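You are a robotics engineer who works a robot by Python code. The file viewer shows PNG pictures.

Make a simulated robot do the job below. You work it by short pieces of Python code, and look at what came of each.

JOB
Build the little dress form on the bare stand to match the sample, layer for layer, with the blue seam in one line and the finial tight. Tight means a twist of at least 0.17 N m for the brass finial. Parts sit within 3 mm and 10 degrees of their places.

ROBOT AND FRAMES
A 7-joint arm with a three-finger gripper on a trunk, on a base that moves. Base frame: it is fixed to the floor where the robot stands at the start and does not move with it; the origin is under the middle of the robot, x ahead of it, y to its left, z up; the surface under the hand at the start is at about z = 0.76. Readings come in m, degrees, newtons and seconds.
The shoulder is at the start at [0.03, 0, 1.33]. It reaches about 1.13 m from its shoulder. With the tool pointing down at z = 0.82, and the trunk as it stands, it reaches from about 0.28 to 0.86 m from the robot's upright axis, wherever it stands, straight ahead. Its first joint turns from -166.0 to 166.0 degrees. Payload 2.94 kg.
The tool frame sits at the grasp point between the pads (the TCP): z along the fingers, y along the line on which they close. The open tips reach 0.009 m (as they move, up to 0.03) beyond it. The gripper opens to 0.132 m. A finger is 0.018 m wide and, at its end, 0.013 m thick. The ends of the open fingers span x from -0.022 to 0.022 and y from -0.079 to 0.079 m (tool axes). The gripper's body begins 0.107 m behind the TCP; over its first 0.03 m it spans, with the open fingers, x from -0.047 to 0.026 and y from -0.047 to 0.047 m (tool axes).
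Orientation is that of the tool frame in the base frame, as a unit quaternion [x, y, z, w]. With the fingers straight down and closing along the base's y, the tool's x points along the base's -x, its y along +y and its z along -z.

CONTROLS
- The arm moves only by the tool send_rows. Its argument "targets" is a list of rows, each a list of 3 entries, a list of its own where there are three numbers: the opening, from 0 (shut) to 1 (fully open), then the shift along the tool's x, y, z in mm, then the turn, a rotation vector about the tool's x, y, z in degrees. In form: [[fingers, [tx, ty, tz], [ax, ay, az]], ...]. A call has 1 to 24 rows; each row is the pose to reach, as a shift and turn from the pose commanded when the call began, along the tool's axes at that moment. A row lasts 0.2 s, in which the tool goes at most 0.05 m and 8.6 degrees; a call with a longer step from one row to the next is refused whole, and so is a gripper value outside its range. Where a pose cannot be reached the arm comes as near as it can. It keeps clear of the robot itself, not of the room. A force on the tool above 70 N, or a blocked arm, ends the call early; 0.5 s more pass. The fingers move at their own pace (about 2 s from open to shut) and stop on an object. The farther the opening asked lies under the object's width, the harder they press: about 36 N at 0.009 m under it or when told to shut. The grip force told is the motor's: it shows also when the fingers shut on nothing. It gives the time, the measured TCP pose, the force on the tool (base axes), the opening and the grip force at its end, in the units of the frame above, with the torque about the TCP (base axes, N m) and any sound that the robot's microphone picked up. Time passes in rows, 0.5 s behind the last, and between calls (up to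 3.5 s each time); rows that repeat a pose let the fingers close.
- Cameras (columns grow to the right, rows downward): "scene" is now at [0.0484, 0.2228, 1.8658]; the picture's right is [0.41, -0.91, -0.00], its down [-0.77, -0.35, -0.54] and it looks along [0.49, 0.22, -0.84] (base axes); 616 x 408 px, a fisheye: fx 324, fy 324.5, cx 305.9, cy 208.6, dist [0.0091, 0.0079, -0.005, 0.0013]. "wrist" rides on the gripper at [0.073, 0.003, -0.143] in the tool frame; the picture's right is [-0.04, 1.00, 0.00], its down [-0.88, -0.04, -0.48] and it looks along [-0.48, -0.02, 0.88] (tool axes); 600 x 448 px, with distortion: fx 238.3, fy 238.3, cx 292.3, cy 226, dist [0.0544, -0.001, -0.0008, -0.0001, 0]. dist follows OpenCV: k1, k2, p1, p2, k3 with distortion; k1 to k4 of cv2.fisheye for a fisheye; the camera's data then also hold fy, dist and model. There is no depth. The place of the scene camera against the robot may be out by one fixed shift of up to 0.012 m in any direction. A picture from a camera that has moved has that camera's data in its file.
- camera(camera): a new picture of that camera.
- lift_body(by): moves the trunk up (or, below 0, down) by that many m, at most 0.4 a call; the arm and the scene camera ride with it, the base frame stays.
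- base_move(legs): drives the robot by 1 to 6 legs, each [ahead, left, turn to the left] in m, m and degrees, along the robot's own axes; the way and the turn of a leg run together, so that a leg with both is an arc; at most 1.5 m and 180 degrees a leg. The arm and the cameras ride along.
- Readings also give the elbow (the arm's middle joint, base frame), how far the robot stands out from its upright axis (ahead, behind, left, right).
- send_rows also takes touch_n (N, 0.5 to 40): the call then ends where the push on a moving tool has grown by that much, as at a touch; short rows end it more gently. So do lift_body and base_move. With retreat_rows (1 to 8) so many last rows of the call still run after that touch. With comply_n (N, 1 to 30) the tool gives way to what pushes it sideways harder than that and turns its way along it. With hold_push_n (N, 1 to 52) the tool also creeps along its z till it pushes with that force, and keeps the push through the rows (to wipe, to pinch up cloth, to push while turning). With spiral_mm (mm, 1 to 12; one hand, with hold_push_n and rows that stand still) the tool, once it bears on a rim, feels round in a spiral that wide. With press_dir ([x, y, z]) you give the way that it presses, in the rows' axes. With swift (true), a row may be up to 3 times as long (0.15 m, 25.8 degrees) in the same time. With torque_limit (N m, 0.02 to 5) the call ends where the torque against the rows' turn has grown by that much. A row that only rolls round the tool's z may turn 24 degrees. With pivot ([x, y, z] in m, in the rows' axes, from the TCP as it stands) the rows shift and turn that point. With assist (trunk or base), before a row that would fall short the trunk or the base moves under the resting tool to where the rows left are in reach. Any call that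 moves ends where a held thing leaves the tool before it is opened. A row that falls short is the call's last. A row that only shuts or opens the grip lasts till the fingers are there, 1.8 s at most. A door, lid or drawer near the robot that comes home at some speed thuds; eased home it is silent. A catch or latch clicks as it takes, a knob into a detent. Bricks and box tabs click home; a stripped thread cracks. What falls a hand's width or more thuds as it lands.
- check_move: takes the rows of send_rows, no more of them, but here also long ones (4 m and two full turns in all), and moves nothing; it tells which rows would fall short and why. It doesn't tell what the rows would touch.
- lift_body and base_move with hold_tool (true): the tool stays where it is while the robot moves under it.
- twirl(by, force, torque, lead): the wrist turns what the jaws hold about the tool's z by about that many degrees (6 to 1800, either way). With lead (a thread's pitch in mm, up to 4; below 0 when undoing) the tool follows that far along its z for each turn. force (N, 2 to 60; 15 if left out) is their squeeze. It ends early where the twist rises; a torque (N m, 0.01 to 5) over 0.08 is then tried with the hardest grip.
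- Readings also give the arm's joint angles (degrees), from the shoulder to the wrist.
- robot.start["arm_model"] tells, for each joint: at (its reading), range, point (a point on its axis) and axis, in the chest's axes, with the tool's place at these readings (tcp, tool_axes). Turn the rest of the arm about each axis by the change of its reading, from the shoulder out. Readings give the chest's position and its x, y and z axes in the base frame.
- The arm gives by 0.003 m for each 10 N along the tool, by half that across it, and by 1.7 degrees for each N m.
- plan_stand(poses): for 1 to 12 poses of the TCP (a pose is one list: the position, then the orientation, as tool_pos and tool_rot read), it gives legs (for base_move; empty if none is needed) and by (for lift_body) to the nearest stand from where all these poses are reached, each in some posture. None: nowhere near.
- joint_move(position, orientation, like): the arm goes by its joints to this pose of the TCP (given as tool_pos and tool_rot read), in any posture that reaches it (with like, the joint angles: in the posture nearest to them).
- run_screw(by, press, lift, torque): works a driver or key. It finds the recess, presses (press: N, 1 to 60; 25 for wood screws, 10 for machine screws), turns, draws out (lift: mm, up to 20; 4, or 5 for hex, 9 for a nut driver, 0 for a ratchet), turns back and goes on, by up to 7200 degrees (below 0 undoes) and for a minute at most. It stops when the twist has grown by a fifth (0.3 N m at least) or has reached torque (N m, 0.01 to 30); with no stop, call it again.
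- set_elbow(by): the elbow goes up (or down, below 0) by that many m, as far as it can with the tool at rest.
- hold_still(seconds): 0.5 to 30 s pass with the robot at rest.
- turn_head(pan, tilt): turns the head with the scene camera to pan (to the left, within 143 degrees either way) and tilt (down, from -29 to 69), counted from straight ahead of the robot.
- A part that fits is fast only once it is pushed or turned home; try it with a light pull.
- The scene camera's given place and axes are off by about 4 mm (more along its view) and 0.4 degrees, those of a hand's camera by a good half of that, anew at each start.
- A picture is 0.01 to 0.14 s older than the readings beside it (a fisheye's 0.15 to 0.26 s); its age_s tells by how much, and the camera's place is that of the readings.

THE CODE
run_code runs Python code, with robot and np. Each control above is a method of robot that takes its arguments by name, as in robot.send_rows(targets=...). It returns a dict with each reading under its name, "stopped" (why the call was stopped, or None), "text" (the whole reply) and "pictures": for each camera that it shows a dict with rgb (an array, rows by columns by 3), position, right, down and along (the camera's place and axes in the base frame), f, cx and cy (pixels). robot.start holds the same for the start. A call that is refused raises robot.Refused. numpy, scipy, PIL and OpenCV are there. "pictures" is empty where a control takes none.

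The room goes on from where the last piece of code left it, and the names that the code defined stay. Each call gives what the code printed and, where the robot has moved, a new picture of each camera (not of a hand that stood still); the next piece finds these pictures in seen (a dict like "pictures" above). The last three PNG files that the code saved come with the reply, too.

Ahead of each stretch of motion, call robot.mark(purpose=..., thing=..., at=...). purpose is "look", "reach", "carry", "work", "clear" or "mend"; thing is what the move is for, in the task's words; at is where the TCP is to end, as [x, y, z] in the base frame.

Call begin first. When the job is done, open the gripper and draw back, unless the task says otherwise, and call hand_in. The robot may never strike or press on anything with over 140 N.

Request:
begin()

```text
The code runs in /workdir/runs/start0.
t: 0.0
tool_pos: [0.5368, -0.0566, 1.0878]
tool_rot: [0.001, 1.0, 0.0, -0.001]
force: [0.0, 0.7, 0.1]
torque: [-0.02, 0.02, -0.01]
opening: 0.1319
grip_force: 0.0
joint angles: [6.5, 15.8, 26.9, 104.1, 0.0, 33.0, -6.5]
elbow: [0.2749, -0.0298, 1.6819]
trunk travel left (down, up): [-0.394, 0.146]
robot x, y, heading: [0.0019, 0.0021, 0.0]
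stands out: [0.593, 0.27, 0.304, 0.27]
chest position: [0.006, 0.0011, 1.3296]
chest axes: [[1.0, 0.0, -0.0045], [0.0, 1.0, -0.0005], [0.0045, 0.0005, 1.0]]
head pan, tilt: [24.5, 57.3]
at 0 s; pictures: scene, wrist
```

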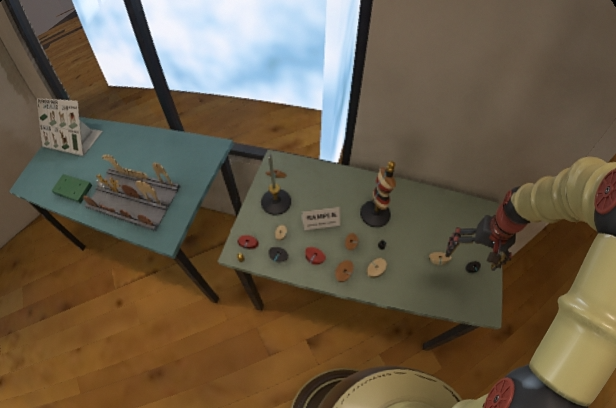

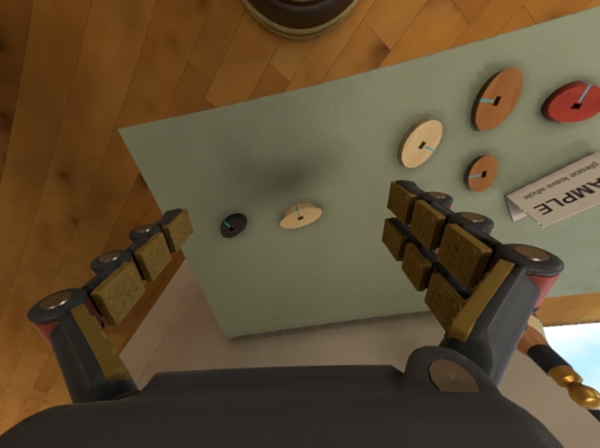

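```python
import numpy as np, cv2
from PIL import Image
print(robot.start.keys())
for k,v in robot.start.items():
    if k not in('pictures','text'): print(k, v)
for c,p in robot.start['pictures'].items():
    print(c, {k:v for k,v in p.items() if k!='rgb'})
def save(name, rgb, box=None, s=3):
    im = rgb
    if box is not None:
        x0,y0,x1,y1=box; im=rgb[y0:y1,x0:x1]
    im=cv2.resize(im,None,fx=s,fy=s,interpolation=cv2.INTER_CUBIC)
    Image.fromarray(im).save(name)
P=robot.start['pictures']
save('a.png',P['scene']['rgb'],(210,140,510,330),4)
save('b.png',P['wrist']['rgb'],None,2)
```

```text
dict_keys(['stopped', 'text', 't', 'tool_pos', 'tool_rot', 'force', 'torque', 'opening', 'grip_force', 'joint angles', 'elbow', 'trunk travel left (down, up)', 'robot x, y, heading', 'stands out', 'chest position', 'chest axes', 'head pan, tilt', 'pictures', 'arm_model'])
stopped None
t 0.0
tool_pos [0.5368, -0.0566, 1.0878]
tool_rot [0.001, 1.0, 0.0, -0.001]
force [0.0, 0.7, 0.1]
torque [-0.02, 0.02, -0.01]
opening 0.1319
grip_force 0.0
joint angles [6.5, 15.8, 26.9, 104.1, 0.0, 33.0, -6.5]
elbow [0.2749, -0.0298, 1.6819]
trunk travel left (down, up) [-0.394, 0.146]
robot x, y, heading [0.0019, 0.0021, 0.0]
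stands out [0.593, 0.27, 0.304, 0.27]
chest position [0.006, 0.0011, 1.3296]
chest axes [[1.0, 0.0, -0.0045], [0.0, 1.0, -0.0005], [0.0045, 0.0005, 1.0]]
head pan, tilt [24.5, 57.3]
arm_model {'at': [6.48, 15.82, 26.86, 104.12, 0.04, 33.01, -6.51], 'range': [[-164.0, 164.0], [-84.0, 118.0], [-26.0, 95.0], [2.0, 147.0], [-164.0, 164.0], [-115.0, 115.0], [-172.0, 172.0]], 'point': [[0.0248, -0.0006, -0.1768], [0.024, -0.0007, 0.0012], [0.0836, -0.0077, 0.2166], [0.264, -0.0283, 0.3536], [0.3708, -0.0404, 0.2663], [0.5246, -0.0576, 0.032], [0.5251, -0.0576, -0.038]], 'axis': [[0.0045, 0.0005, -1.0], [0.1128, 0.9936, 0.001], [0.1128, 0.9936, 0.001], [0.1128, 0.9936, 0.001], [0.5477, -0.0613, -0.8344], [0.1134, 0.9936, 0.0014], [0.0078, 0.0005, -1.0]], 'slides': [False, False, False, False, False, False, False], 'tcp': [0.5266, -0.0575, -0.236], 'tool_axes': [[-1.0, 0.0, -0.0078], [-0.0001, 1.0, 0.0005], [0.0078, 0.0005, -1.0]]}
scene {'position': array([0.0484, 0.2228, 1.8658]), 'right': array([ 0.414 , -0.9103, -0.0014]), 'down': array([-0.768 , -0.3485, -0.5373]), 'along': array([ 0.4886,  0.2235, -0.8434]), 'f': 324.0, 'cx': 305.9, 'cy': 208.6, 'fy': 324.5, 'dist': array([ 0.0091,  0.0079, -0.005 ,  0.0013]), 'model': 'fisheye', 'age_s': 0.178}
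wrist {'position': array([ 0.4629, -0.0512,  1.2326]), 'right': array([ 4.300e-02,  9.991e-01, -6.000e-04]), 'down': array([ 0.8797, -0.0376,  0.4741]), 'along': array([ 0.4736, -0.0209, -0.8805]), 'f': 238.3, 'cx': 292.3, 'cy': 226.0, 'fy': 238.3, 'dist': array([ 0.0544, -0.001 , -0.0008, -0.0001,  0.    ]), 'model': 'radial', 'age_s': 0.112}
at 0 s; pictures: a.png, b.png
```

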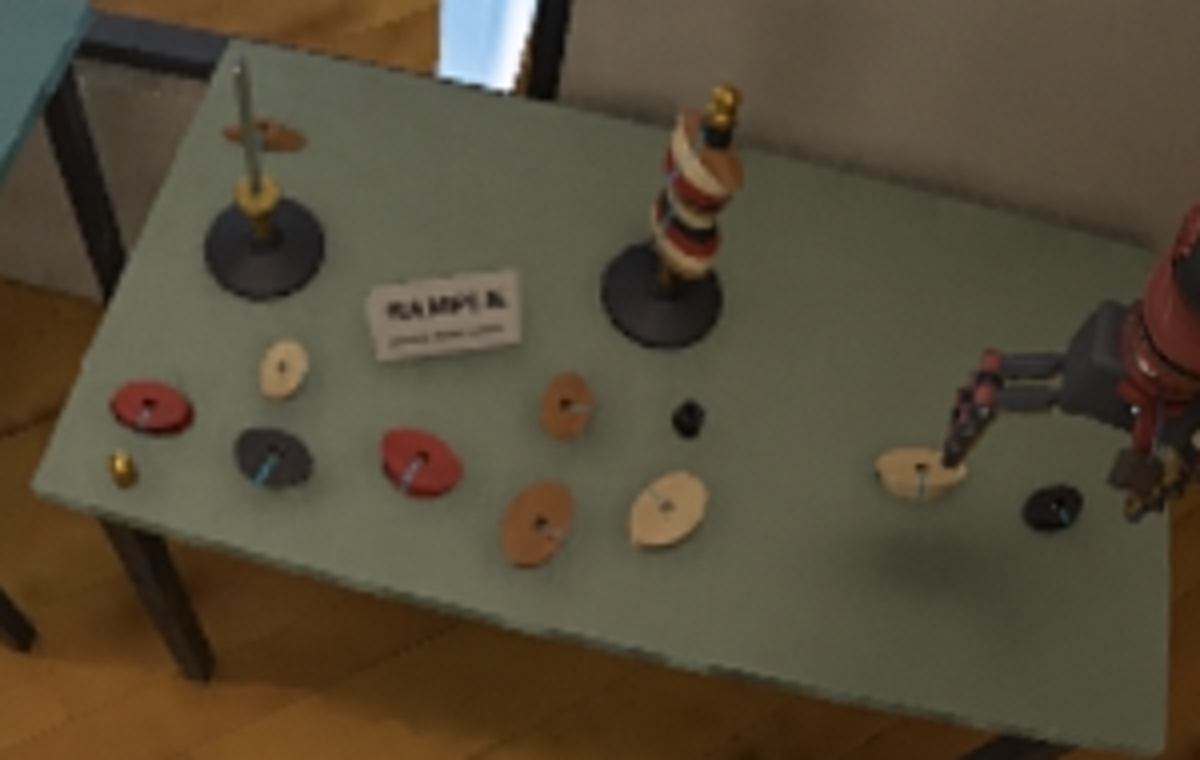

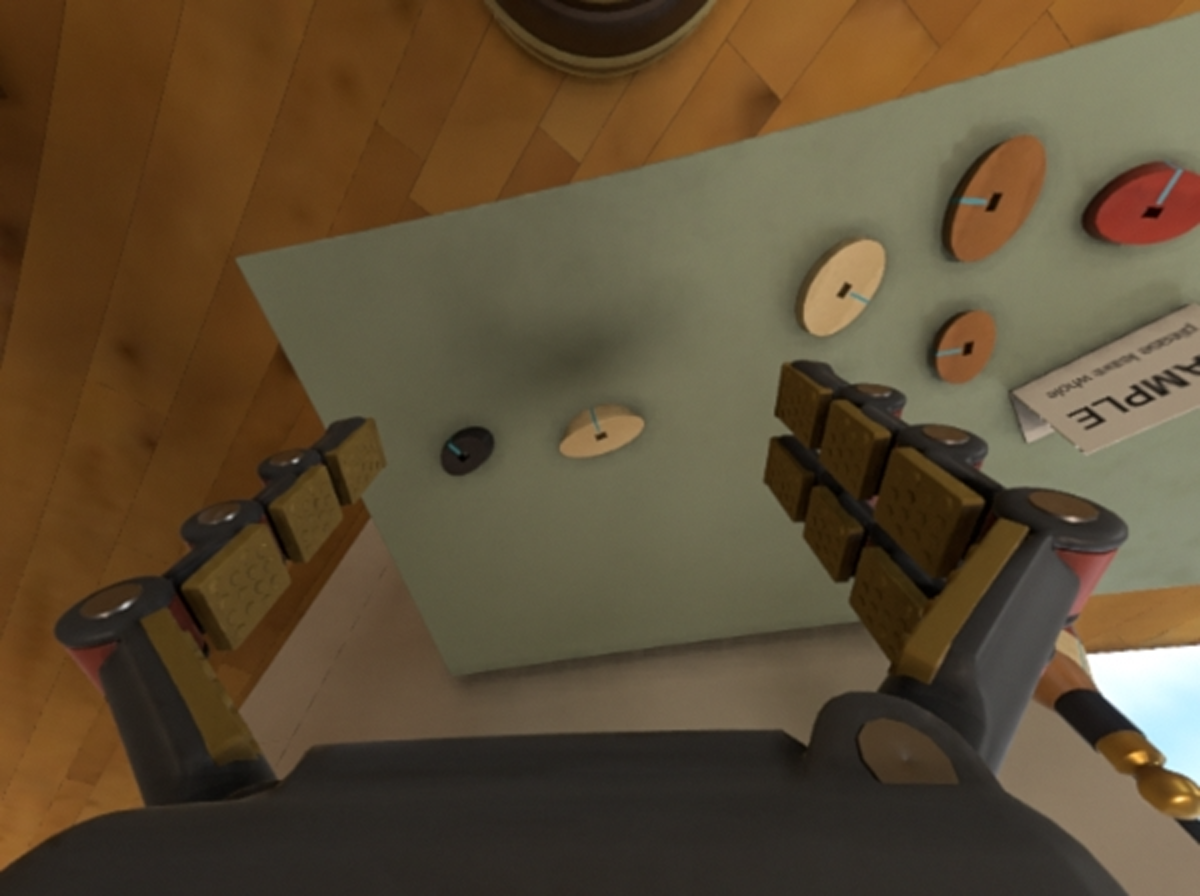

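```python
from scipy.spatial.transform import Rotation as Rot
def Kof(p): return np.array([[p['f'],0,p['cx']],[0,p.get('fy',p['f']),p['cy']],[0,0,1.]])
def Rof(p):
    R=np.array([p['right'],p['down'],p['along']],float).T
    u,s,vt=np.linalg.svd(R); return u@vt
def rays(p,uv):
    uv=np.array(uv,float).reshape(-1,1,2)
    if p['model']=='fisheye': n=cv2.fisheye.undistortPoints(uv,Kof(p),np.array(p['dist'],float))
    else: n=cv2.undistortPointsIter(uv,Kof(p),np.array(p['dist'],float),None,None,(cv2.TERM_CRITERIA_COUNT|cv2.TERM_CRITERIA_EPS,50,1e-9))
    n=n.reshape(-1,2); d=np.c_[n,np.ones(len(n))]@Rof(p).T
    return d/np.linalg.norm(d,axis=1)[:,None]
def onz(p,uv,z):
    d=rays(p,uv); o=np.array(p['position'])
    return o+d*((z-o[2])/d[:,2])[:,None]
def proj(p,X):
    X=np.array(X,float).reshape(-1,3); c=(X-np.array(p['position']))@Rof(p)
    if p['model']=='fisheye':
        uv,_=cv2.fisheye.projectPoints(c.reshape(-1,1,3),np.zeros(3),np.zeros(3),Kof(p),np.array(p['dist'],float))
    else: uv,_=cv2.projectPoints(c.reshape(-1,1,3),np.zeros(3),np.zeros(3),Kof(p),np.array(p['dist'],float))
    return uv.reshape(-1,2)
def tri(obs):
    A=np.zeros((3,3));b=np.zeros(3);L=[]
    for p,uv in obs:
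        d=rays(p,uv)[0];o=np.array(p['position']);M=np.eye(3)-np.outer(d,d);A+=M;b+=M@o;L.append((M,o))
    X=np.linalg.solve(A,b); return X,[round(float(np.linalg.norm(M@(X-o))),4) for M,o in L]
np.set_printoptions(precision=4,suppress=True,linewidth=150)
S=P['scene'];W=P['wrist']
def sc(x,y): return (210+(x+.5)/4-.5,140+(y+.5)/4-.5)
def wr(x,y): return ((x+.5)/2-.5,(y+.5)/2-.5)
for n,a,b in [('cream big',(667,507),(845,290)),('or big',(541,523),(994,202)),('or small',(566,404),(968,348)),('red big',(423,456),(1153,212)),('cream r',(922,469),(601,436)),('black r',(1055,505),(463,455)),('corner',(1163,752),(238,258))]:
    print(n,tri([(S,sc(*a)),(W,wr(*b))]))
for n,a in dict(red=(150,403),cream_s=(283,367),grey=(273,452),fin=(122,470),neck=(688,420),or_far=(265,132),stand=(265,245),sample=(662,295),c1=(35,487),c2=(235,42),c3=(1163,752),sign1=(378,360),sign2=(522,345)).items():
    print(n,onz(S,sc(*a),0.765))
```

```text
cream big (array([0.5504, 0.1728, 0.7905]), [0.0011, 0.0011])
or big (array([0.4913, 0.2731, 0.7886]), [0.0012, 0.0012])
or small (array([0.6103, 0.2948, 0.7893]), [0.0023, 0.0023])
red big (array([0.509 , 0.396 , 0.7865]), [0.0018, 0.0018])
cream r (array([ 0.6747, -0.0445,  0.8063]), [0.0004, 0.0004])
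black r (array([ 0.6841, -0.1818,  0.8171]), [0.0001, 0.0001])
corner (array([ 0.5076, -0.3718,  0.7563]), [0.0037, 0.0037])
red [[0.4612 0.6604 0.765 ]]
cream_s [[0.5503 0.5613 0.765 ]]
grey [[0.4655 0.5293 0.765 ]]
fin [[0.3881 0.6499 0.765 ]]
neck [[0.6572 0.182  0.765 ]]
or_far [[0.8013 0.7109 0.765 ]]
stand [[0.6694 0.6423 0.765 ]]
sample [[0.7811 0.2498 0.765 ]]
c1 [[0.3361 0.7171 0.765 ]]
c2 [[0.9061 0.8054 0.765 ]]
c3 [[ 0.5059 -0.3711  0.765 ]]
sign1 [[0.5955 0.4809 0.765 ]]
sign2 [[0.6686 0.3594 0.765 ]]
at 0 s; pictures: none, as the robot has not moved
```

```python
def height_on(p,uv,xy):
    d=rays(p,uv)[0];o=np.array(p['position']); t=np.dot(np.array(xy)-o[:2],d[:2])/np.dot(d[:2],d[:2]); X=o+t*d
    return X
st=onz(S,sc(265,245),0.775)[0]; sa=onz(S,sc(662,295),0.775)[0]
print(st,sa)
for n,a in dict(collar=(258,190),top=(239,62)).items(): print(n,height_on(S,sc(*a),st[:2]))
for n,a in dict(fin=(727,90),neck=(718,135)).items(): print(n,height_on(S,sc(*a),sa[:2]))
print(tri([(S,sc(727,93)),(W,wr(1185,800))]))
save('a.png',S['rgb'],(345,150,415,235),10)
save('b.png',S['rgb'],(245,145,315,230),10)
save('c.png',S['rgb'],(20,85,200,240),5)
q=[0,1,0,0]
poses=[[0.664,0.638,1.08]+q,[0.80,0.71,0.77]+q,[0.72,-0.2,0.77]+q,[0.39,0.65,0.77]+q,[0.5,0.27,0.77]+q]
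print(robot.plan_stand(poses=poses))
```

```text
[0.6637 0.6384 0.775 ] [0.7745 0.2495 0.775 ]
collar [0.6641 0.6379 0.8692]
top [0.6633 0.6391 1.0523]
fin [0.7744 0.2508 1.0889]
neck [0.7746 0.2466 1.0326]
(array([0.7731, 0.252 , 1.0801]), [0.005, 0.005])
{'stopped': None, 'text': 'legs: [[0.225, 0.3, 0.0]]\nby: -0.1', 'legs': [[0.225, 0.3, 0.0]], 'by': -0.1, 'pictures': {}}
at 0 s; pictures: scene, wrist, a.png, b.png, c.png
```

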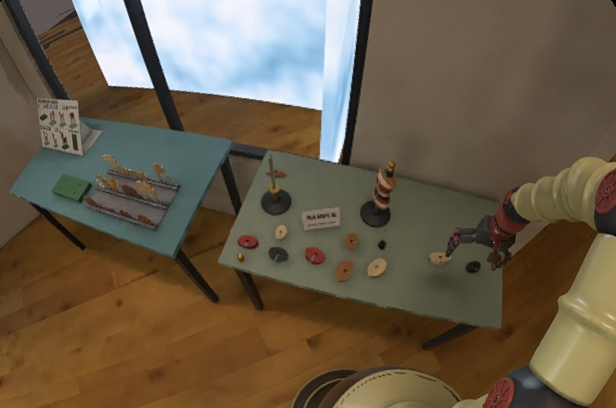

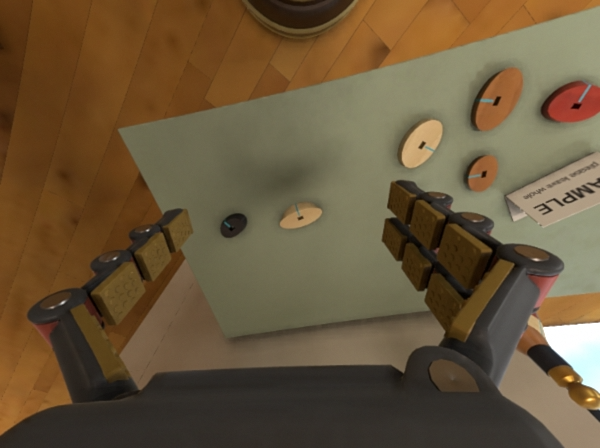

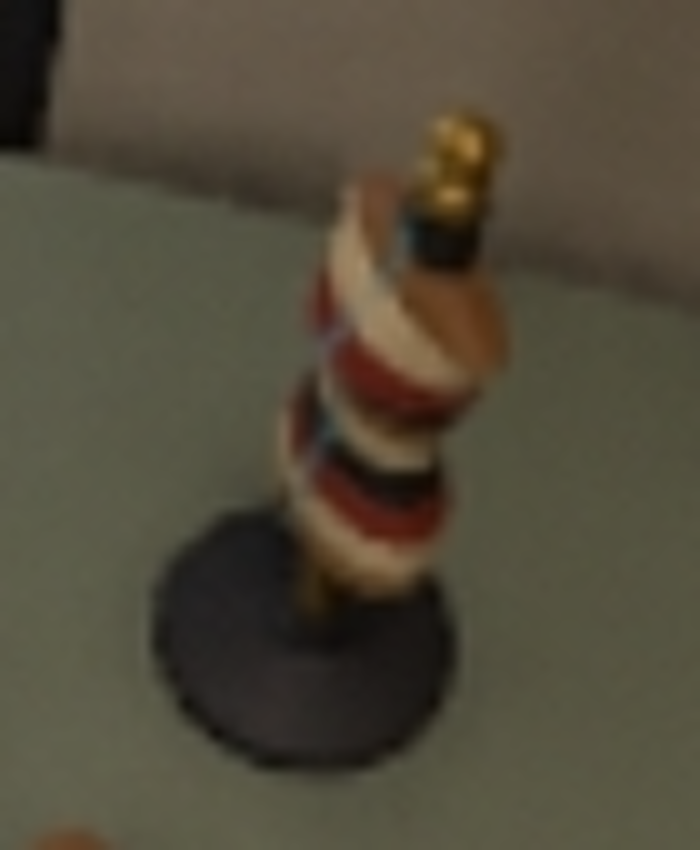

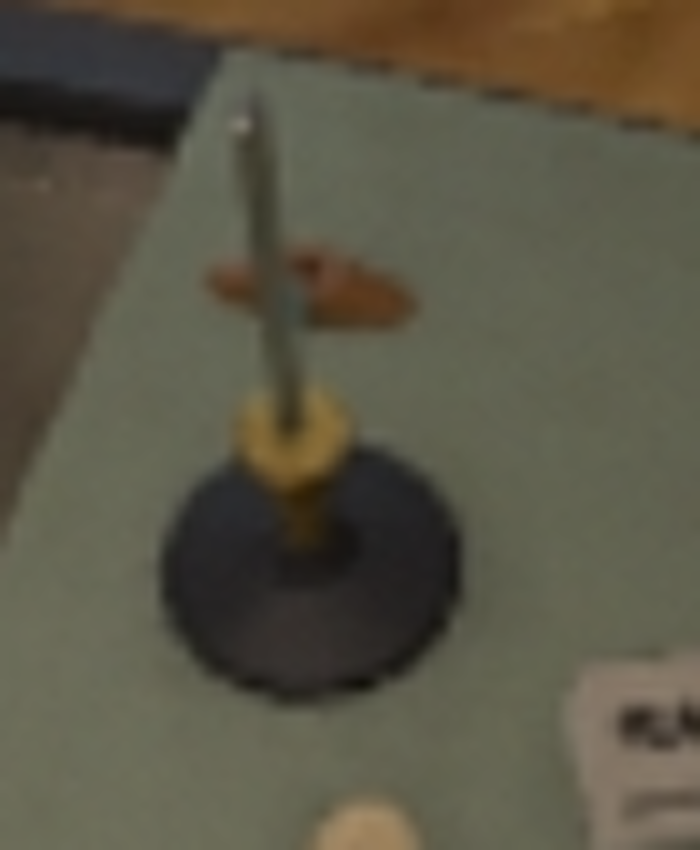

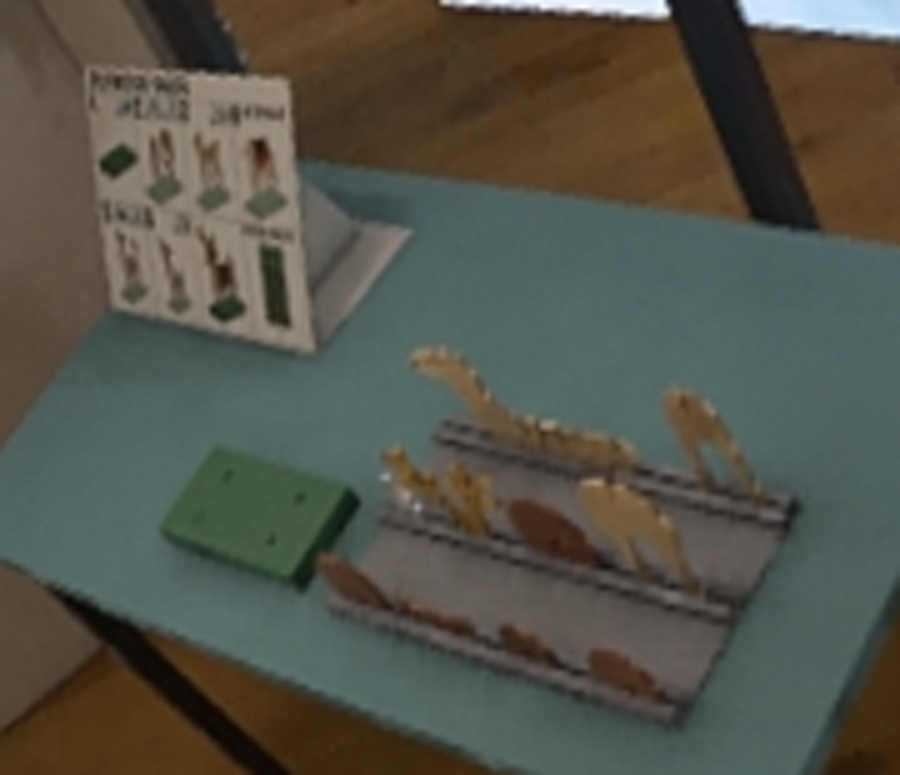

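```python
LOG=[('start',P)]
def brief(r):
    for k in ['stopped','t','tool_pos','tool_rot','force','torque','opening','grip_force','joint angles','robot x, y, heading']:
        if k in r: print(k,r[k],end=' | ')
    print()
robot.mark(purpose='reach',thing='the layers and the bare stand',at=[0.63,0.43,1.088])
r=robot.base_move(legs=[[0.156,0.277,20]])
print(r['text'])
robot.mark(purpose='look',thing='the sample, the layers and the bare stand',at=r['tool_pos'])
r=robot.turn_head(pan=-28,tilt=60)
print(r['text'])
```

```text
t: 2.8
tool_pos: [0.622, 0.4323, 1.0875]
tool_rot: [-0.179, 0.984, -0.001, -0.001]
force: [-0.1, 0.6, 0.3]
torque: [-0.01, 0.0, 0.0]
opening: 0.1319
grip_force: 0.0
joint angles: [6.4, 15.8, 26.9, 104.1, -0.1, 33.1, -6.4]
elbow: [0.3638, 0.3656, 1.6828]
trunk travel left (down, up): [-0.394, 0.146]
robot x, y, heading: [0.0996, 0.2965, 20.6]
stands out: [0.593, 0.3, 0.304, 0.27]
chest position: [0.1064, 0.2995, 1.33]
chest axes: [[0.937, 0.3492, -0.0046], [-0.3493, 0.937, -0.0007], [0.0041, 0.0023, 1.0]]
head pan, tilt: [24.5, 57.3]
t: 4.4
tool_pos: [0.6215, 0.4301, 1.0877]
tool_rot: [-0.178, 0.984, -0.001, -0.001]
force: [0.2, -0.5, -1.0]
torque: [-0.03, -0.01, -0.01]
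opening: 0.1319
grip_force: 0.0
joint angles: [6.5, 15.9, 26.9, 104.1, 0.0, 33.1, -6.4]
elbow: [0.363, 0.3634, 1.6814]
trunk travel left (down, up): [-0.394, 0.146]
robot x, y, heading: [0.0996, 0.2964, 20.6]
stands out: [0.593, 0.3, 0.274, 0.27]
chest position: [0.1063, 0.2991, 1.33]
chest axes: [[0.937, 0.3492, -0.0045], [-0.3492, 0.937, -0.0005], [0.004, 0.002, 1.0]]
head pan, tilt: [-28.0, 60.1]
at 4 s; pictures: scene, wrist
```

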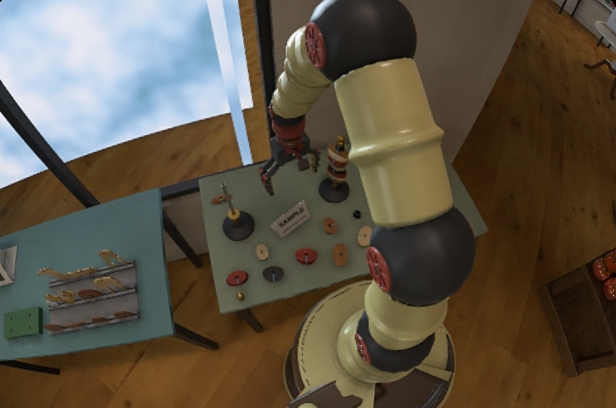

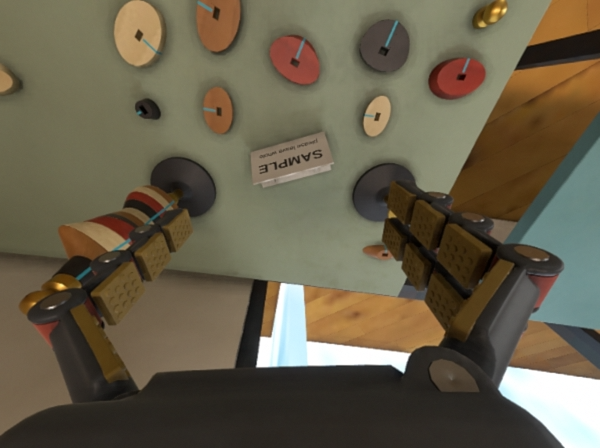

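```python
S1=seen['scene'];W1=seen['wrist'];LOG.append(('p1',dict(seen)))
for c,p in seen.items(): print(c, {k:v for k,v in p.items() if k!='rgb'})
save('a.png',W1['rgb'],(0,150,230,330),5)
save('b.png',W1['rgb'],(90,0,520,150),3)
save('c.png',S1['rgb'],(195,125,395,315),5)
```

```text
scene {'position': array([0.0857, 0.4579, 1.8621]), 'right': array([-0.1315, -0.9913,  0.0026]), 'down': array([-0.861 ,  0.1129, -0.4958]), 'along': array([ 0.4912, -0.0674, -0.8684]), 'f': 324.0, 'cx': 305.9, 'cy': 208.6, 'fy': 324.5, 'dist': array([ 0.0091,  0.0079, -0.005 ,  0.0013]), 'model': 'fisheye', 'age_s': 0.182}
wrist {'position': array([0.552 , 0.4105, 1.2318]), 'right': array([-0.3097,  0.9508, -0.0023]), 'down': array([0.8371, 0.2737, 0.4736]), 'along': array([ 0.451 ,  0.1448, -0.8807]), 'f': 238.3, 'cx': 292.3, 'cy': 226.0, 'fy': 238.3, 'dist': array([ 0.0544, -0.001 , -0.0008, -0.0001,  0.    ]), 'model': 'radial', 'age_s': 0.115}
at 4 s; pictures: a.png, b.png, c.png
```

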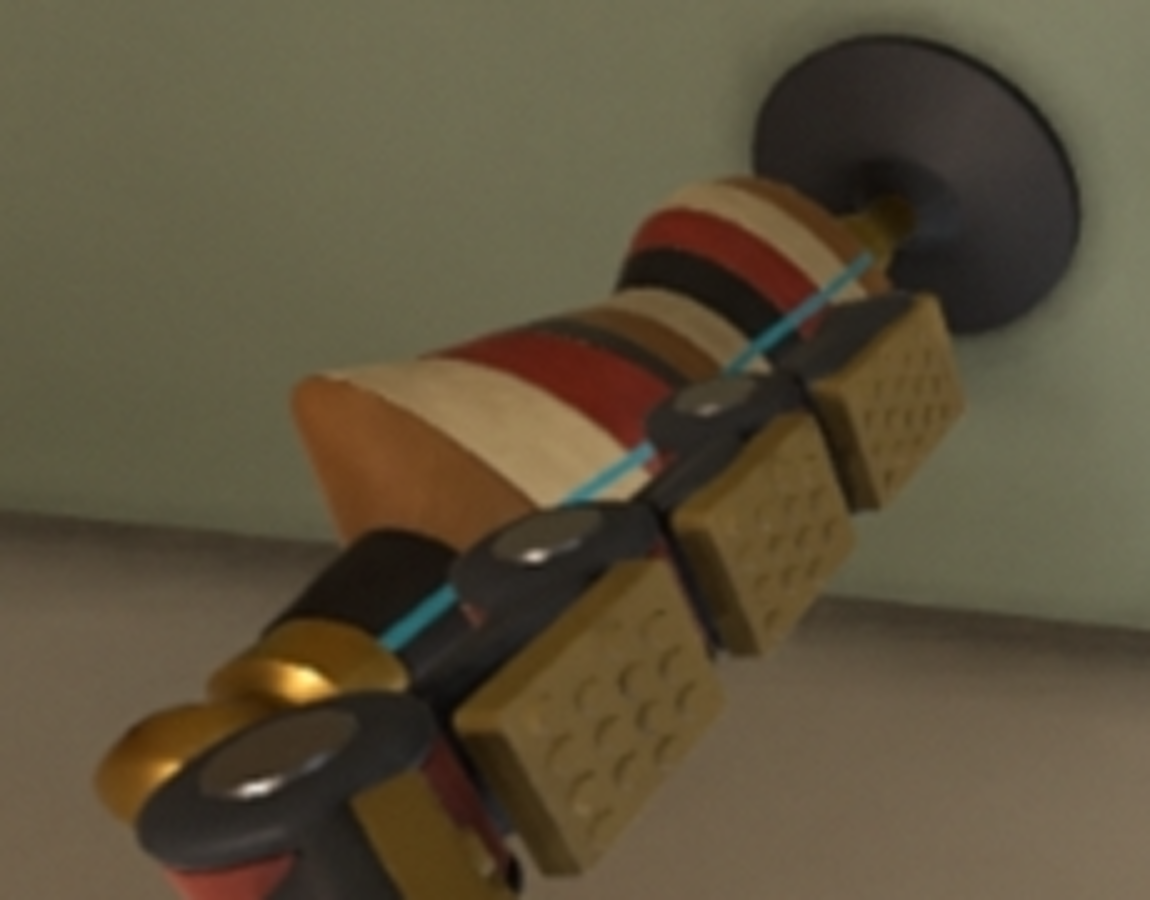

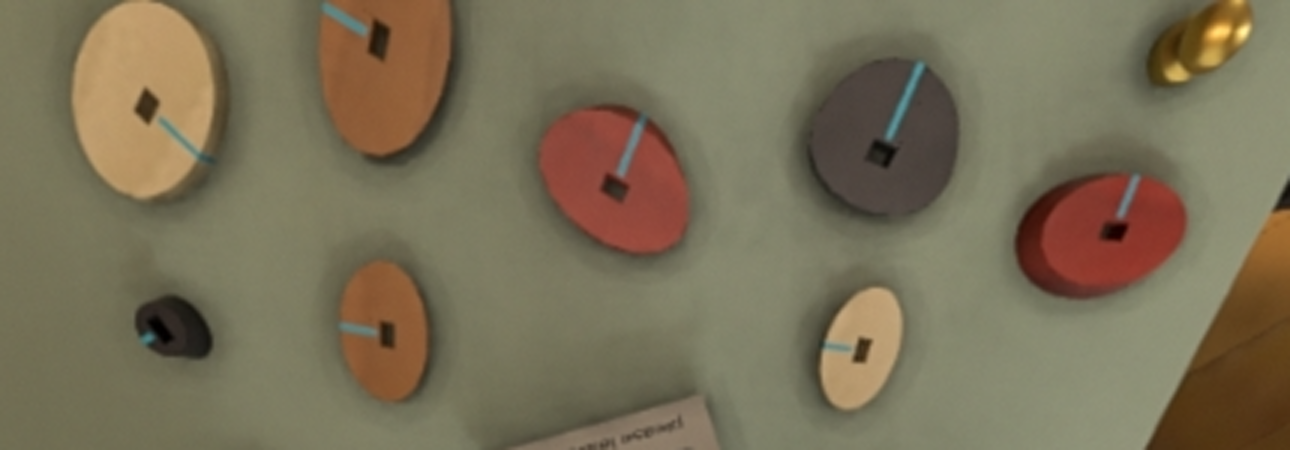

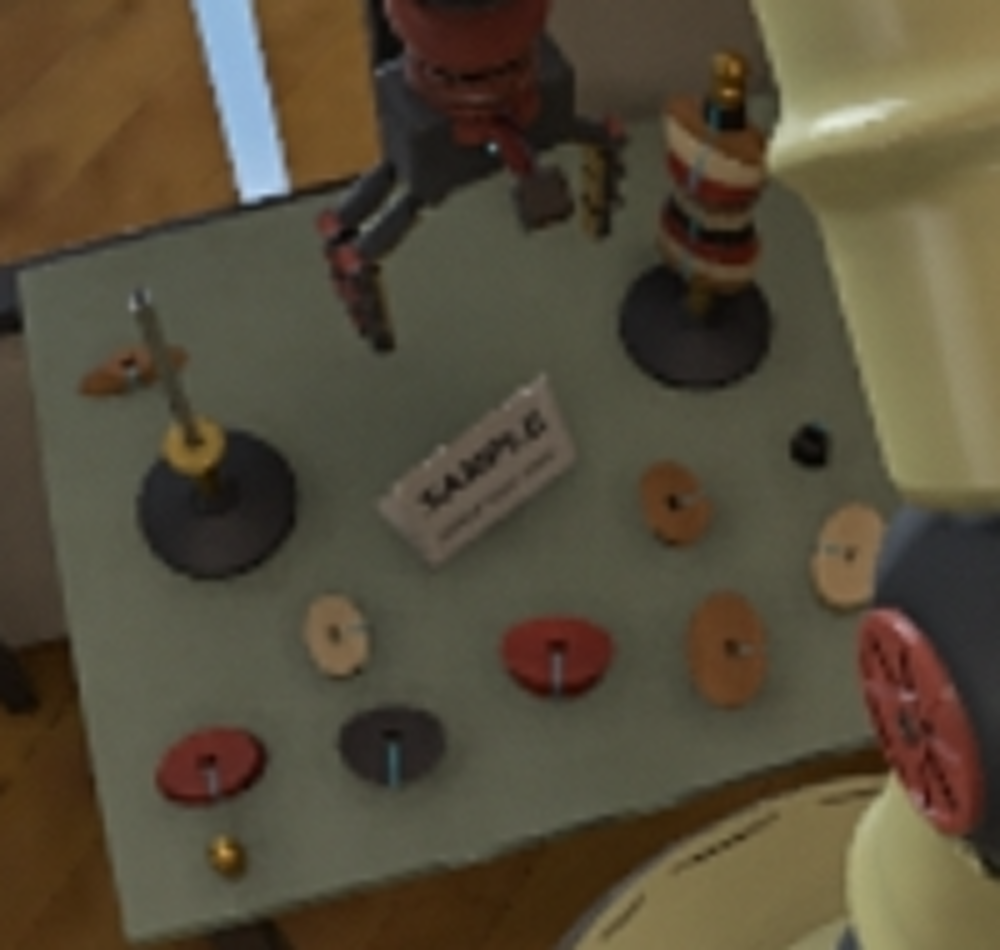

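```python
def crop(box,s):
    return lambda x,y:(box[0]+(x+.5)/s-.5,box[1]+(y+.5)/s-.5)
w1=crop((90,0),3); s1=crop((195,125),5)
for n,a,b,c in [('cream big',(845,290),(147,105),(848,552)),('or big',(994,202),(379,41),(732,648)),('or small',(968,348),(387,334),(674,502)),('red big',(1153,212),(614,188),(557,647))]:
    print(n,tri([(W,wr(*a)),(W1,w1(*b))]),tri([(S1,s1(*c)),(W1,w1(*b))]))
for n,b,c in [('grey',(880,153),(393,737)),('red l',(1114,231),(208,760)),('cream s',(862,350),(335,634))]:
    print(n,tri([(S1,s1(*c)),(W1,w1(*b))]))
print('rod top',tri([(S,sc(239,62)),(S1,s1(138,293))]))
print('collar',tri([(S,sc(258,190)),(S1,s1(193,441))]))
def ortho(p,z,x0,x1,y0,y1,res=0.0005):
    # picture up = +x, picture left = +y
    xs=np.arange(x1,x0,-res); ys=np.arange(y1,y0,-res)
    X,Y=np.meshgrid(xs,ys,indexing='ij')
    pts=np.c_[X.ravel(),Y.ravel(),np.full(X.size,z)]
    c=(pts-np.array(p['position']))@Rof(p)
    a=c[:,0]/c[:,2];b=c[:,1]/c[:,2];r2=a*a+b*b;k=p['dist']
    if p['model']=='fisheye':
        rr=np.sqrt(r2)+1e-12;th=np.arctan(rr);td=th*(1+k[0]*th**2+k[1]*th**4+k[2]*th**6+k[3]*th**8);xd=a*td/rr;yd=b*td/rr
    else:
        f=1+k[0]*r2+k[1]*r2**2+k[4]*r2**3;xd=a*f+2*k[2]*a*b+k[3]*(r2+2*a*a);yd=b*f+k[2]*(r2+2*b*b)+2*k[3]*a*b
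    u=(p['f']*xd+p['cx']).reshape(X.shape).astype(np.float32);v=(p['fy']*yd+p['cy']).reshape(X.shape).astype(np.float32)
    return cv2.remap(p['rgb'],u,v,cv2.INTER_CUBIC)
Image.fromarray(ortho(W1,0.777,0.35,0.85,0.1,0.76,0.0005)).save('a.png')
Image.fromarray(ortho(W,0.777,0.42,0.82,-0.3,0.46,0.0006)).save('b.png')
```

```text
cream big (array([0.552 , 0.1763, 0.782 ]), [0.0009, 0.0009]) (array([0.5537, 0.1767, 0.7864]), [0.0017, 0.0017])
or big (array([0.4918, 0.2774, 0.7812]), [0.0011, 0.0011]) (array([0.4934, 0.2755, 0.7816]), [0.0017, 0.0017])
or small (array([0.6115, 0.2992, 0.7817]), [0.001, 0.001]) (array([0.6123, 0.2986, 0.7868]), [0.0017, 0.0017])
red big (array([0.5089, 0.3992, 0.7817]), [0.001, 0.001]) (array([0.5102, 0.3988, 0.7855]), [0.0003, 0.0003])
grey (array([0.4576, 0.5208, 0.7845]), [0.0002, 0.0002])
red l (array([0.4533, 0.6511, 0.7863]), [0.0018, 0.0018])
cream s (array([0.5382, 0.5544, 0.7884]), [0.001, 0.001])
rod top (array([0.6648, 0.6393, 1.0525]), [0.0014, 0.0014])
collar (array([0.6683, 0.6409, 0.862 ]), [0.0002, 0.0002])
at 4 s; pictures: a.png, b.png
```

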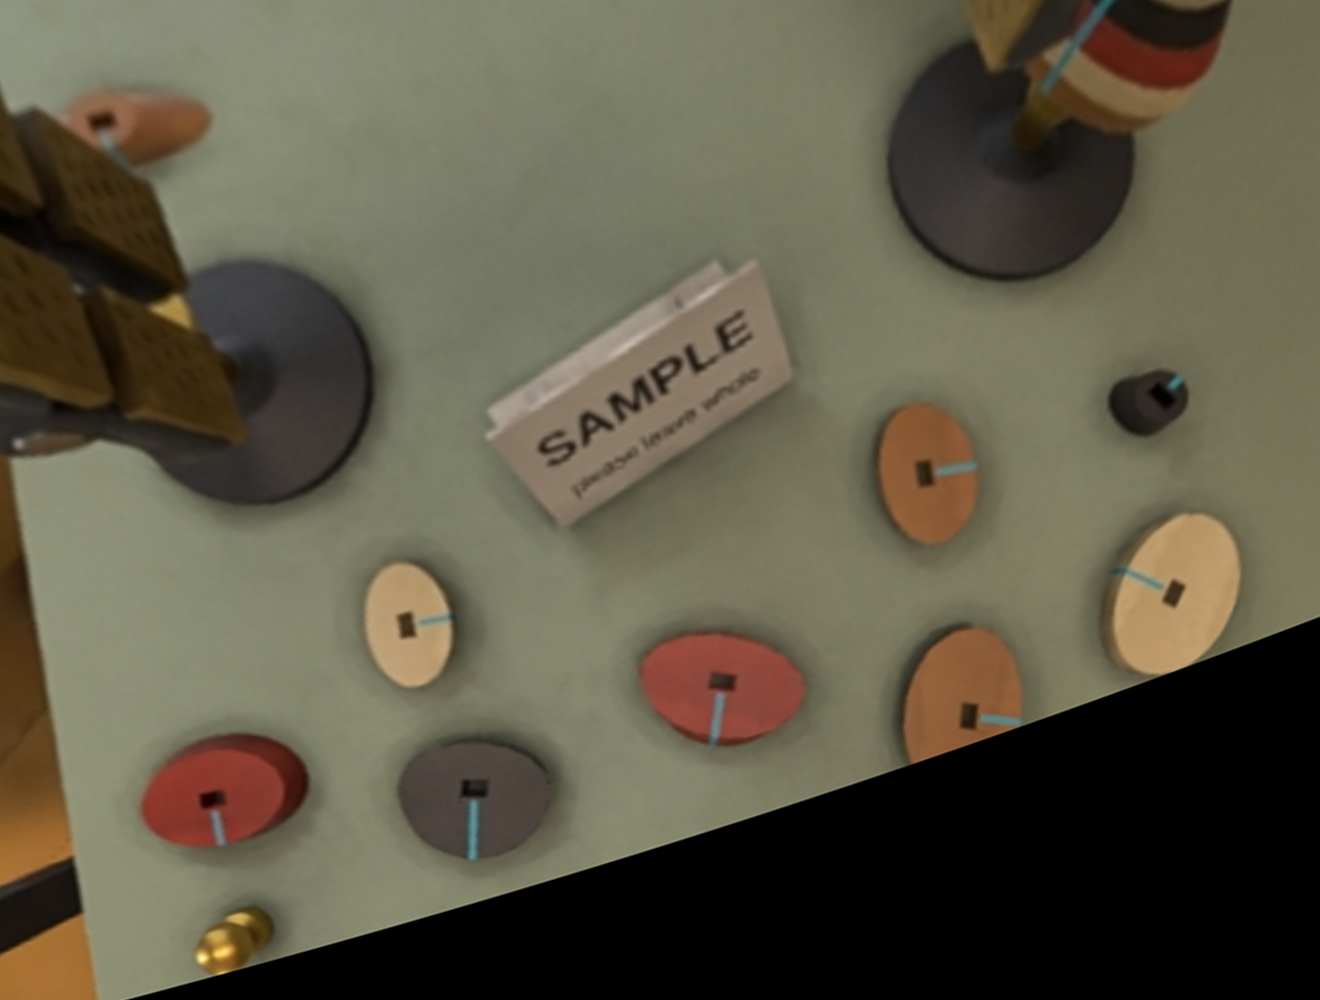

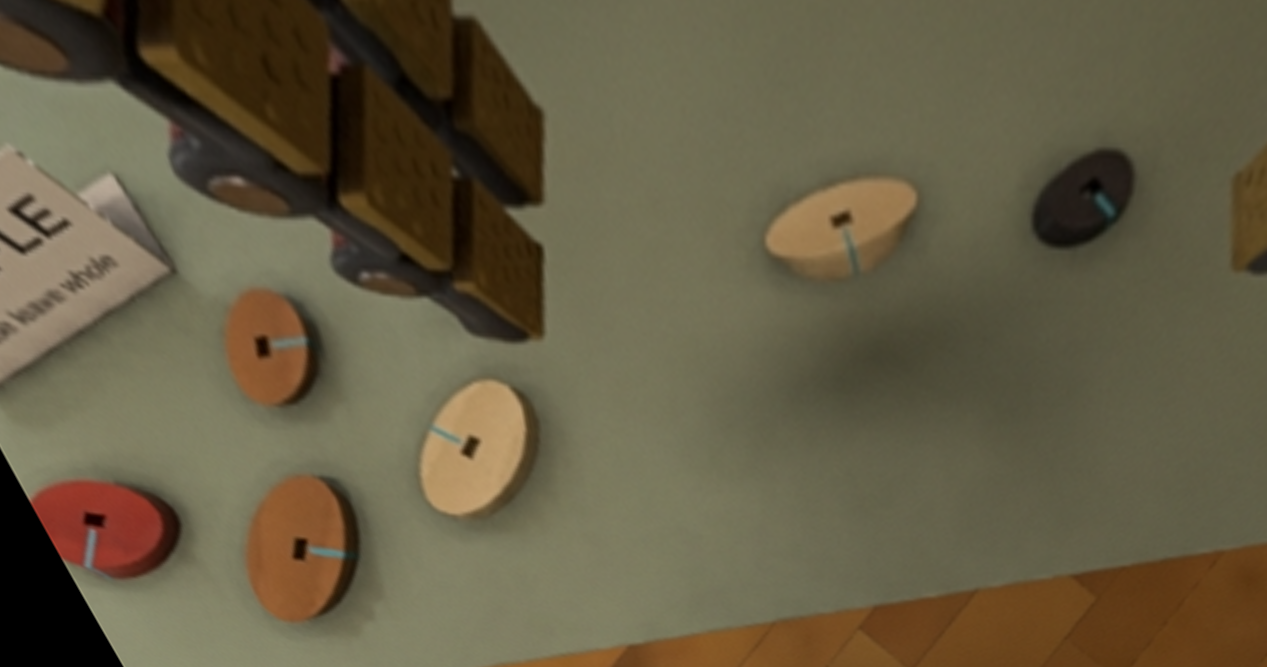

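```python
from scipy.interpolate import CubicSpline, PchipInterpolator
ST={'r':r}
def Rdown(psi): return Rot.from_euler('z',psi,degrees=True)*Rot.from_quat([0,1,0,0])
def cur():
    r=ST['r']; return np.array(r['tool_pos'],float),Rot.from_quat(r['tool_rot'])
def yaw_of(R):
    x=-R.as_matrix()[:,0]; return float(np.degrees(np.arctan2(x[1],x[0])))
def rounded(pts,rad):
    pts=[np.array(p,float) for p in pts]; out=[pts[0]]
    for i in range(1,len(pts)-1):
        a,b,c=pts[i-1],pts[i],pts[i+1]; ra=rad[i-1] if np.ndim(rad) else rad
        la=np.linalg.norm(b-a);lc=np.linalg.norm(c-b)
        da=min(ra,la*(1 if i==1 else .5));dc=min(ra,lc*(1 if i==len(pts)-2 else .5))
        p0=b+(a-b)/la*da;p2=b+(c-b)/lc*dc
        for t in np.linspace(0,1,25): out.append((1-t)**2*p0+2*t*(1-t)*b+t*t*p2)
    out.append(pts[-1]); out=np.array(out)
    s=np.r_[0,np.cumsum(np.linalg.norm(np.diff(out,axis=0),axis=1))]
    return out,s
def profile(n,ra,rb):
    t=(np.arange(n)+.5); v=np.minimum(1,np.minimum(t/ra,(n-t)/rb)); return np.cumsum(v)/v.sum()
def plan(pts,psi,op,rad=0.08,vmax=0.045,turn=(0,1),opwin=(0,0.0),op0=None,ra=2.5,rb=3.,nmin=2,dpsi=None):
    """pts: way points after the present place; psi: final yaw; returns absolute poses and openings"""
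    p0,R0=cur(); path,s=rounded([p0]+list(pts),rad); L=s[-1]
    y0=yaw_of(R0); dy=((psi-y0+180)%360-180) if dpsi is None else dpsi
    tilt=(R0*Rdown(y0).inv()).as_rotvec()
    for n in range(nmin,80):
        u=profile(n,ra,rb)
        X=np.stack([np.interp(u*L,s,path[:,k]) for k in range(3)],1)
        w=np.clip((u-turn[0])/(turn[1]-turn[0]),0,1)
        if np.max(np.linalg.norm(np.diff(np.vstack([p0,X]),axis=0),axis=1))<=vmax and np.max(np.abs(np.diff(np.r_[0,w*dy])))<=8.3: break
    Rs=[Rot.from_rotvec(tilt*(1-uu))*Rdown(y0+ww*dy) for uu,ww in zip(u,w)]
    ops=[op if (op0 is None or uu>=opwin[0]) else op0 for uu in u]
    return X,Rs,ops
def rows_of(X,Rs,ops,base=None):
    p0,R0=cur() if base is None else base
    rows=[];prev=np.zeros(3)
    for x,R,o in zip(X,Rs,ops):
        rv=np.degrees((R0.inv()*R).as_rotvec()); a=np.linalg.norm(rv)
        if a>90:
            alt=rv*(a-360)/a
            if np.linalg.norm(alt-prev)<np.linalg.norm(rv-prev): rv=alt
        prev=rv
        rows.append([float(np.clip(o,0,1)),[round(float(v),2) for v in R0.inv().apply(x-p0)*1000],[round(float(v),3) for v in rv]])
    return rows
def send(rows,**kw):
    r=robot.send_rows(targets=rows,**kw); ST['r']=r; return r
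def run(X,Rs,ops,**kw):
    assert len(X)<=24,len(X)
    r=send(rows_of(X,Rs,ops),**kw); brief(r)
    print('   aim',np.round(X[-1],4),'off mm',np.round((np.array(r['tool_pos'])-X[-1])*1000,1),'yaw',round(yaw_of(cur()[1]),2),'rows',len(X))
    extra=[l for l in r['text'].split('\n') if not any(l.startswith(k) for k in ['t:','tool_','force','torque','opening','grip_force','joint','elbow','trunk','robot x','stands','chest','head'])]
    if extra: print('   ',extra)
    return r
OP=lambda w: w/0.132
VIEWS={}
def snap(name):
    p=robot.camera(camera='wrist')['pictures']['wrist']; p=dict(p); p['tp'],p['tR']=cur(); p['opening']=ST['r']['opening']; VIEWS[name]=p; return p
for nm,p,rr in [('W',W,robot.start),('W1',W1,r)]:
    p['tp']=np.array(rr['tool_pos']);p['tR']=Rot.from_quat(rr['tool_rot']);p['opening']=rr['opening'];VIEWS[nm]=p
    print(p['tR'].inv().apply(p['position']-p['tp']), (p['tR'].inv().as_matrix()@Rof(p)).T)
X,Rs,ops=plan([[0.495,0.285,0.95],[0.4918,0.2774,0.845]],-6,OP(0.082),rad=0.1)
print(robot.check_move(targets=rows_of(X,Rs,ops))['text'])
robot.mark(purpose='reach',thing='layer 1, the large tan oval',at=list(X[-1]))
r=run(X,Rs,ops)
p=snap('h1'); save('a.png',p['rgb'],None,2)
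```

```text
[ 0.0742  0.0053 -0.1447] [[-0.041   0.9992  0.0005]
 [-0.8788 -0.0358 -0.4758]
 [-0.4754 -0.02    0.8795]]
[ 0.0723  0.0058 -0.1439] [[-0.0431  0.9991  0.0006]
 [-0.8788 -0.0376 -0.4756]
 [-0.4752 -0.021   0.8796]]
every row is in reach
stopped None | t 7.5 | tool_pos [0.4928, 0.2781, 0.8461] | tool_rot [0.052, 0.999, -0.002, 0.001] | force [0.4, 0.4, 0.4] | torque [0.01, 0.02, 0.04] | opening 0.0826 | grip_force 0.1 | joint angles [25.1, 30.4, 47.3, 105.2, 0.1, -3.0, 1.3] | robot x, y, heading [0.0996, 0.2964, 20.6] | 
   aim [0.4918 0.2774 0.845 ] off mm [1.  0.7 1.1] yaw -5.96 rows 11
at 8 s; pictures: scene, wrist, a.png
```

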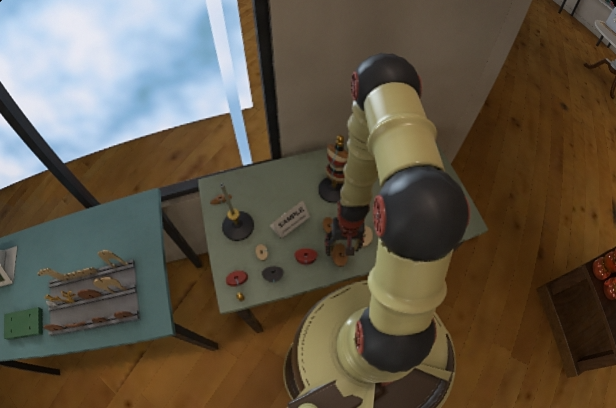

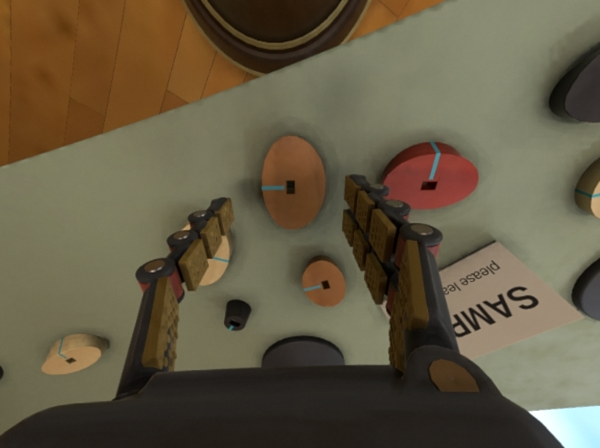

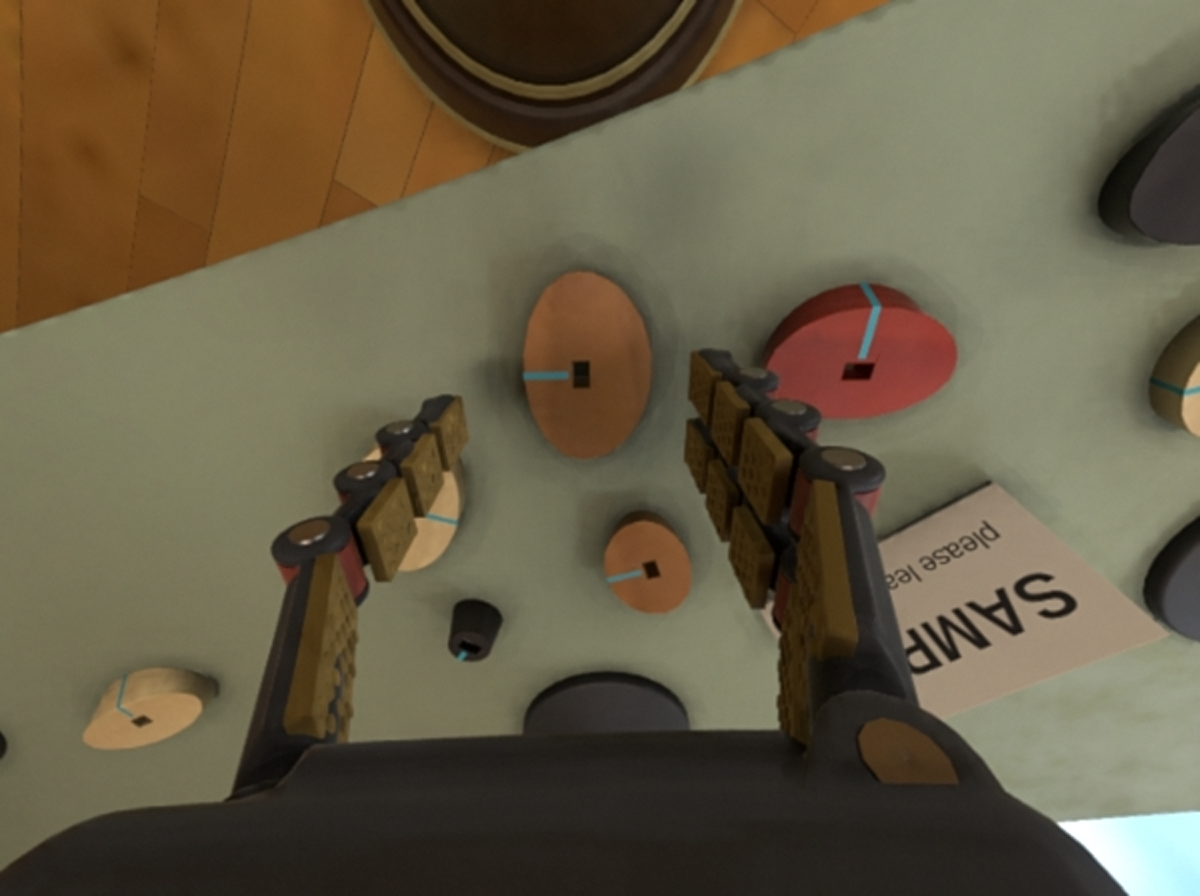

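```python
p=VIEWS['h1']
for q_ in [p,seen['wrist'],r['pictures'].get('wrist'),robot.camera(camera='wrist')['pictures']['wrist']]:
    if q_ is None: continue
    print(q_['position'],q_['right'],q_['along'],p['tR'].inv().apply(q_['position']-p['tp']))
print(robot.camera(camera='wrist').keys())
print(robot.start['text'])
def grid(name,rgb,box,s,step=10,pts=None):
    x0,y0,x1,y1=box; im=cv2.resize(rgb[y0:y1,x0:x1],None,fx=s,fy=s,interpolation=cv2.INTER_CUBIC).copy()
    for x in range((x0//step+1)*step,x1,step):
        X=int((x-x0+.5)*s); cv2.line(im,(X,0),(X,8),(255,255,0),1); cv2.putText(im,str(x),(X-12,20),0,.35,(255,255,0),1)
    for y in range((y0//step+1)*step,y1,step):
        Y=int((y-y0+.5)*s); cv2.line(im,(0,Y),(8,Y),(255,255,0),1); cv2.putText(im,str(y),(10,Y+4),0,.35,(255,255,0),1)
    if pts is not None:
        for u,v in pts: cv2.circle(im,(int(round((u-x0+.5)*s-.5)),int(round((v-y0+.5)*s-.5))),2,(255,0,255),-1)
    Image.fromarray(im).save(name)
grid('a.png',p['rgb'],(200,125,390,255),7)
grid('b.png',p['rgb'],(370,130,490,220),8)
```

```text
[0.4187 0.291  0.9897] [ 0.1494  0.9888 -0.0007] [ 0.4689 -0.0714 -0.8804] [ 0.0747  0.0046 -0.1438]
[0.4187 0.291  0.9897] [ 0.1494  0.9888 -0.0007] [ 0.4689 -0.0714 -0.8804] [ 0.0747  0.0046 -0.1438]
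[0.4187 0.291  0.9897] [ 0.1494  0.9888 -0.0007] [ 0.4689 -0.0714 -0.8804] [ 0.0747  0.0046 -0.1438]
dict_keys(['stopped', 'text', 'taken', 'pictures'])
t: 0.0
tool_pos: [0.5368, -0.0566, 1.0878]
tool_rot: [0.001, 1.0, 0.0, -0.001]
force: [0.0, 0.7, 0.1]
torque: [-0.02, 0.02, -0.01]
opening: 0.1319
grip_force: 0.0
joint angles: [6.5, 15.8, 26.9, 104.1, 0.0, 33.0, -6.5]
elbow: [0.2749, -0.0298, 1.6819]
trunk travel left (down, up): [-0.394, 0.146]
robot x, y, heading: [0.0019, 0.0021, 0.0]
stands out: [0.593, 0.27, 0.304, 0.27]
chest position: [0.006, 0.0011, 1.3296]
chest axes: [[1.0, 0.0, -0.0045], [0.0, 1.0, -0.0005], [0.0045, 0.0005, 1.0]]
head pan, tilt: [24.5, 57.3]
at 8 s; pictures: a.png, b.png
```

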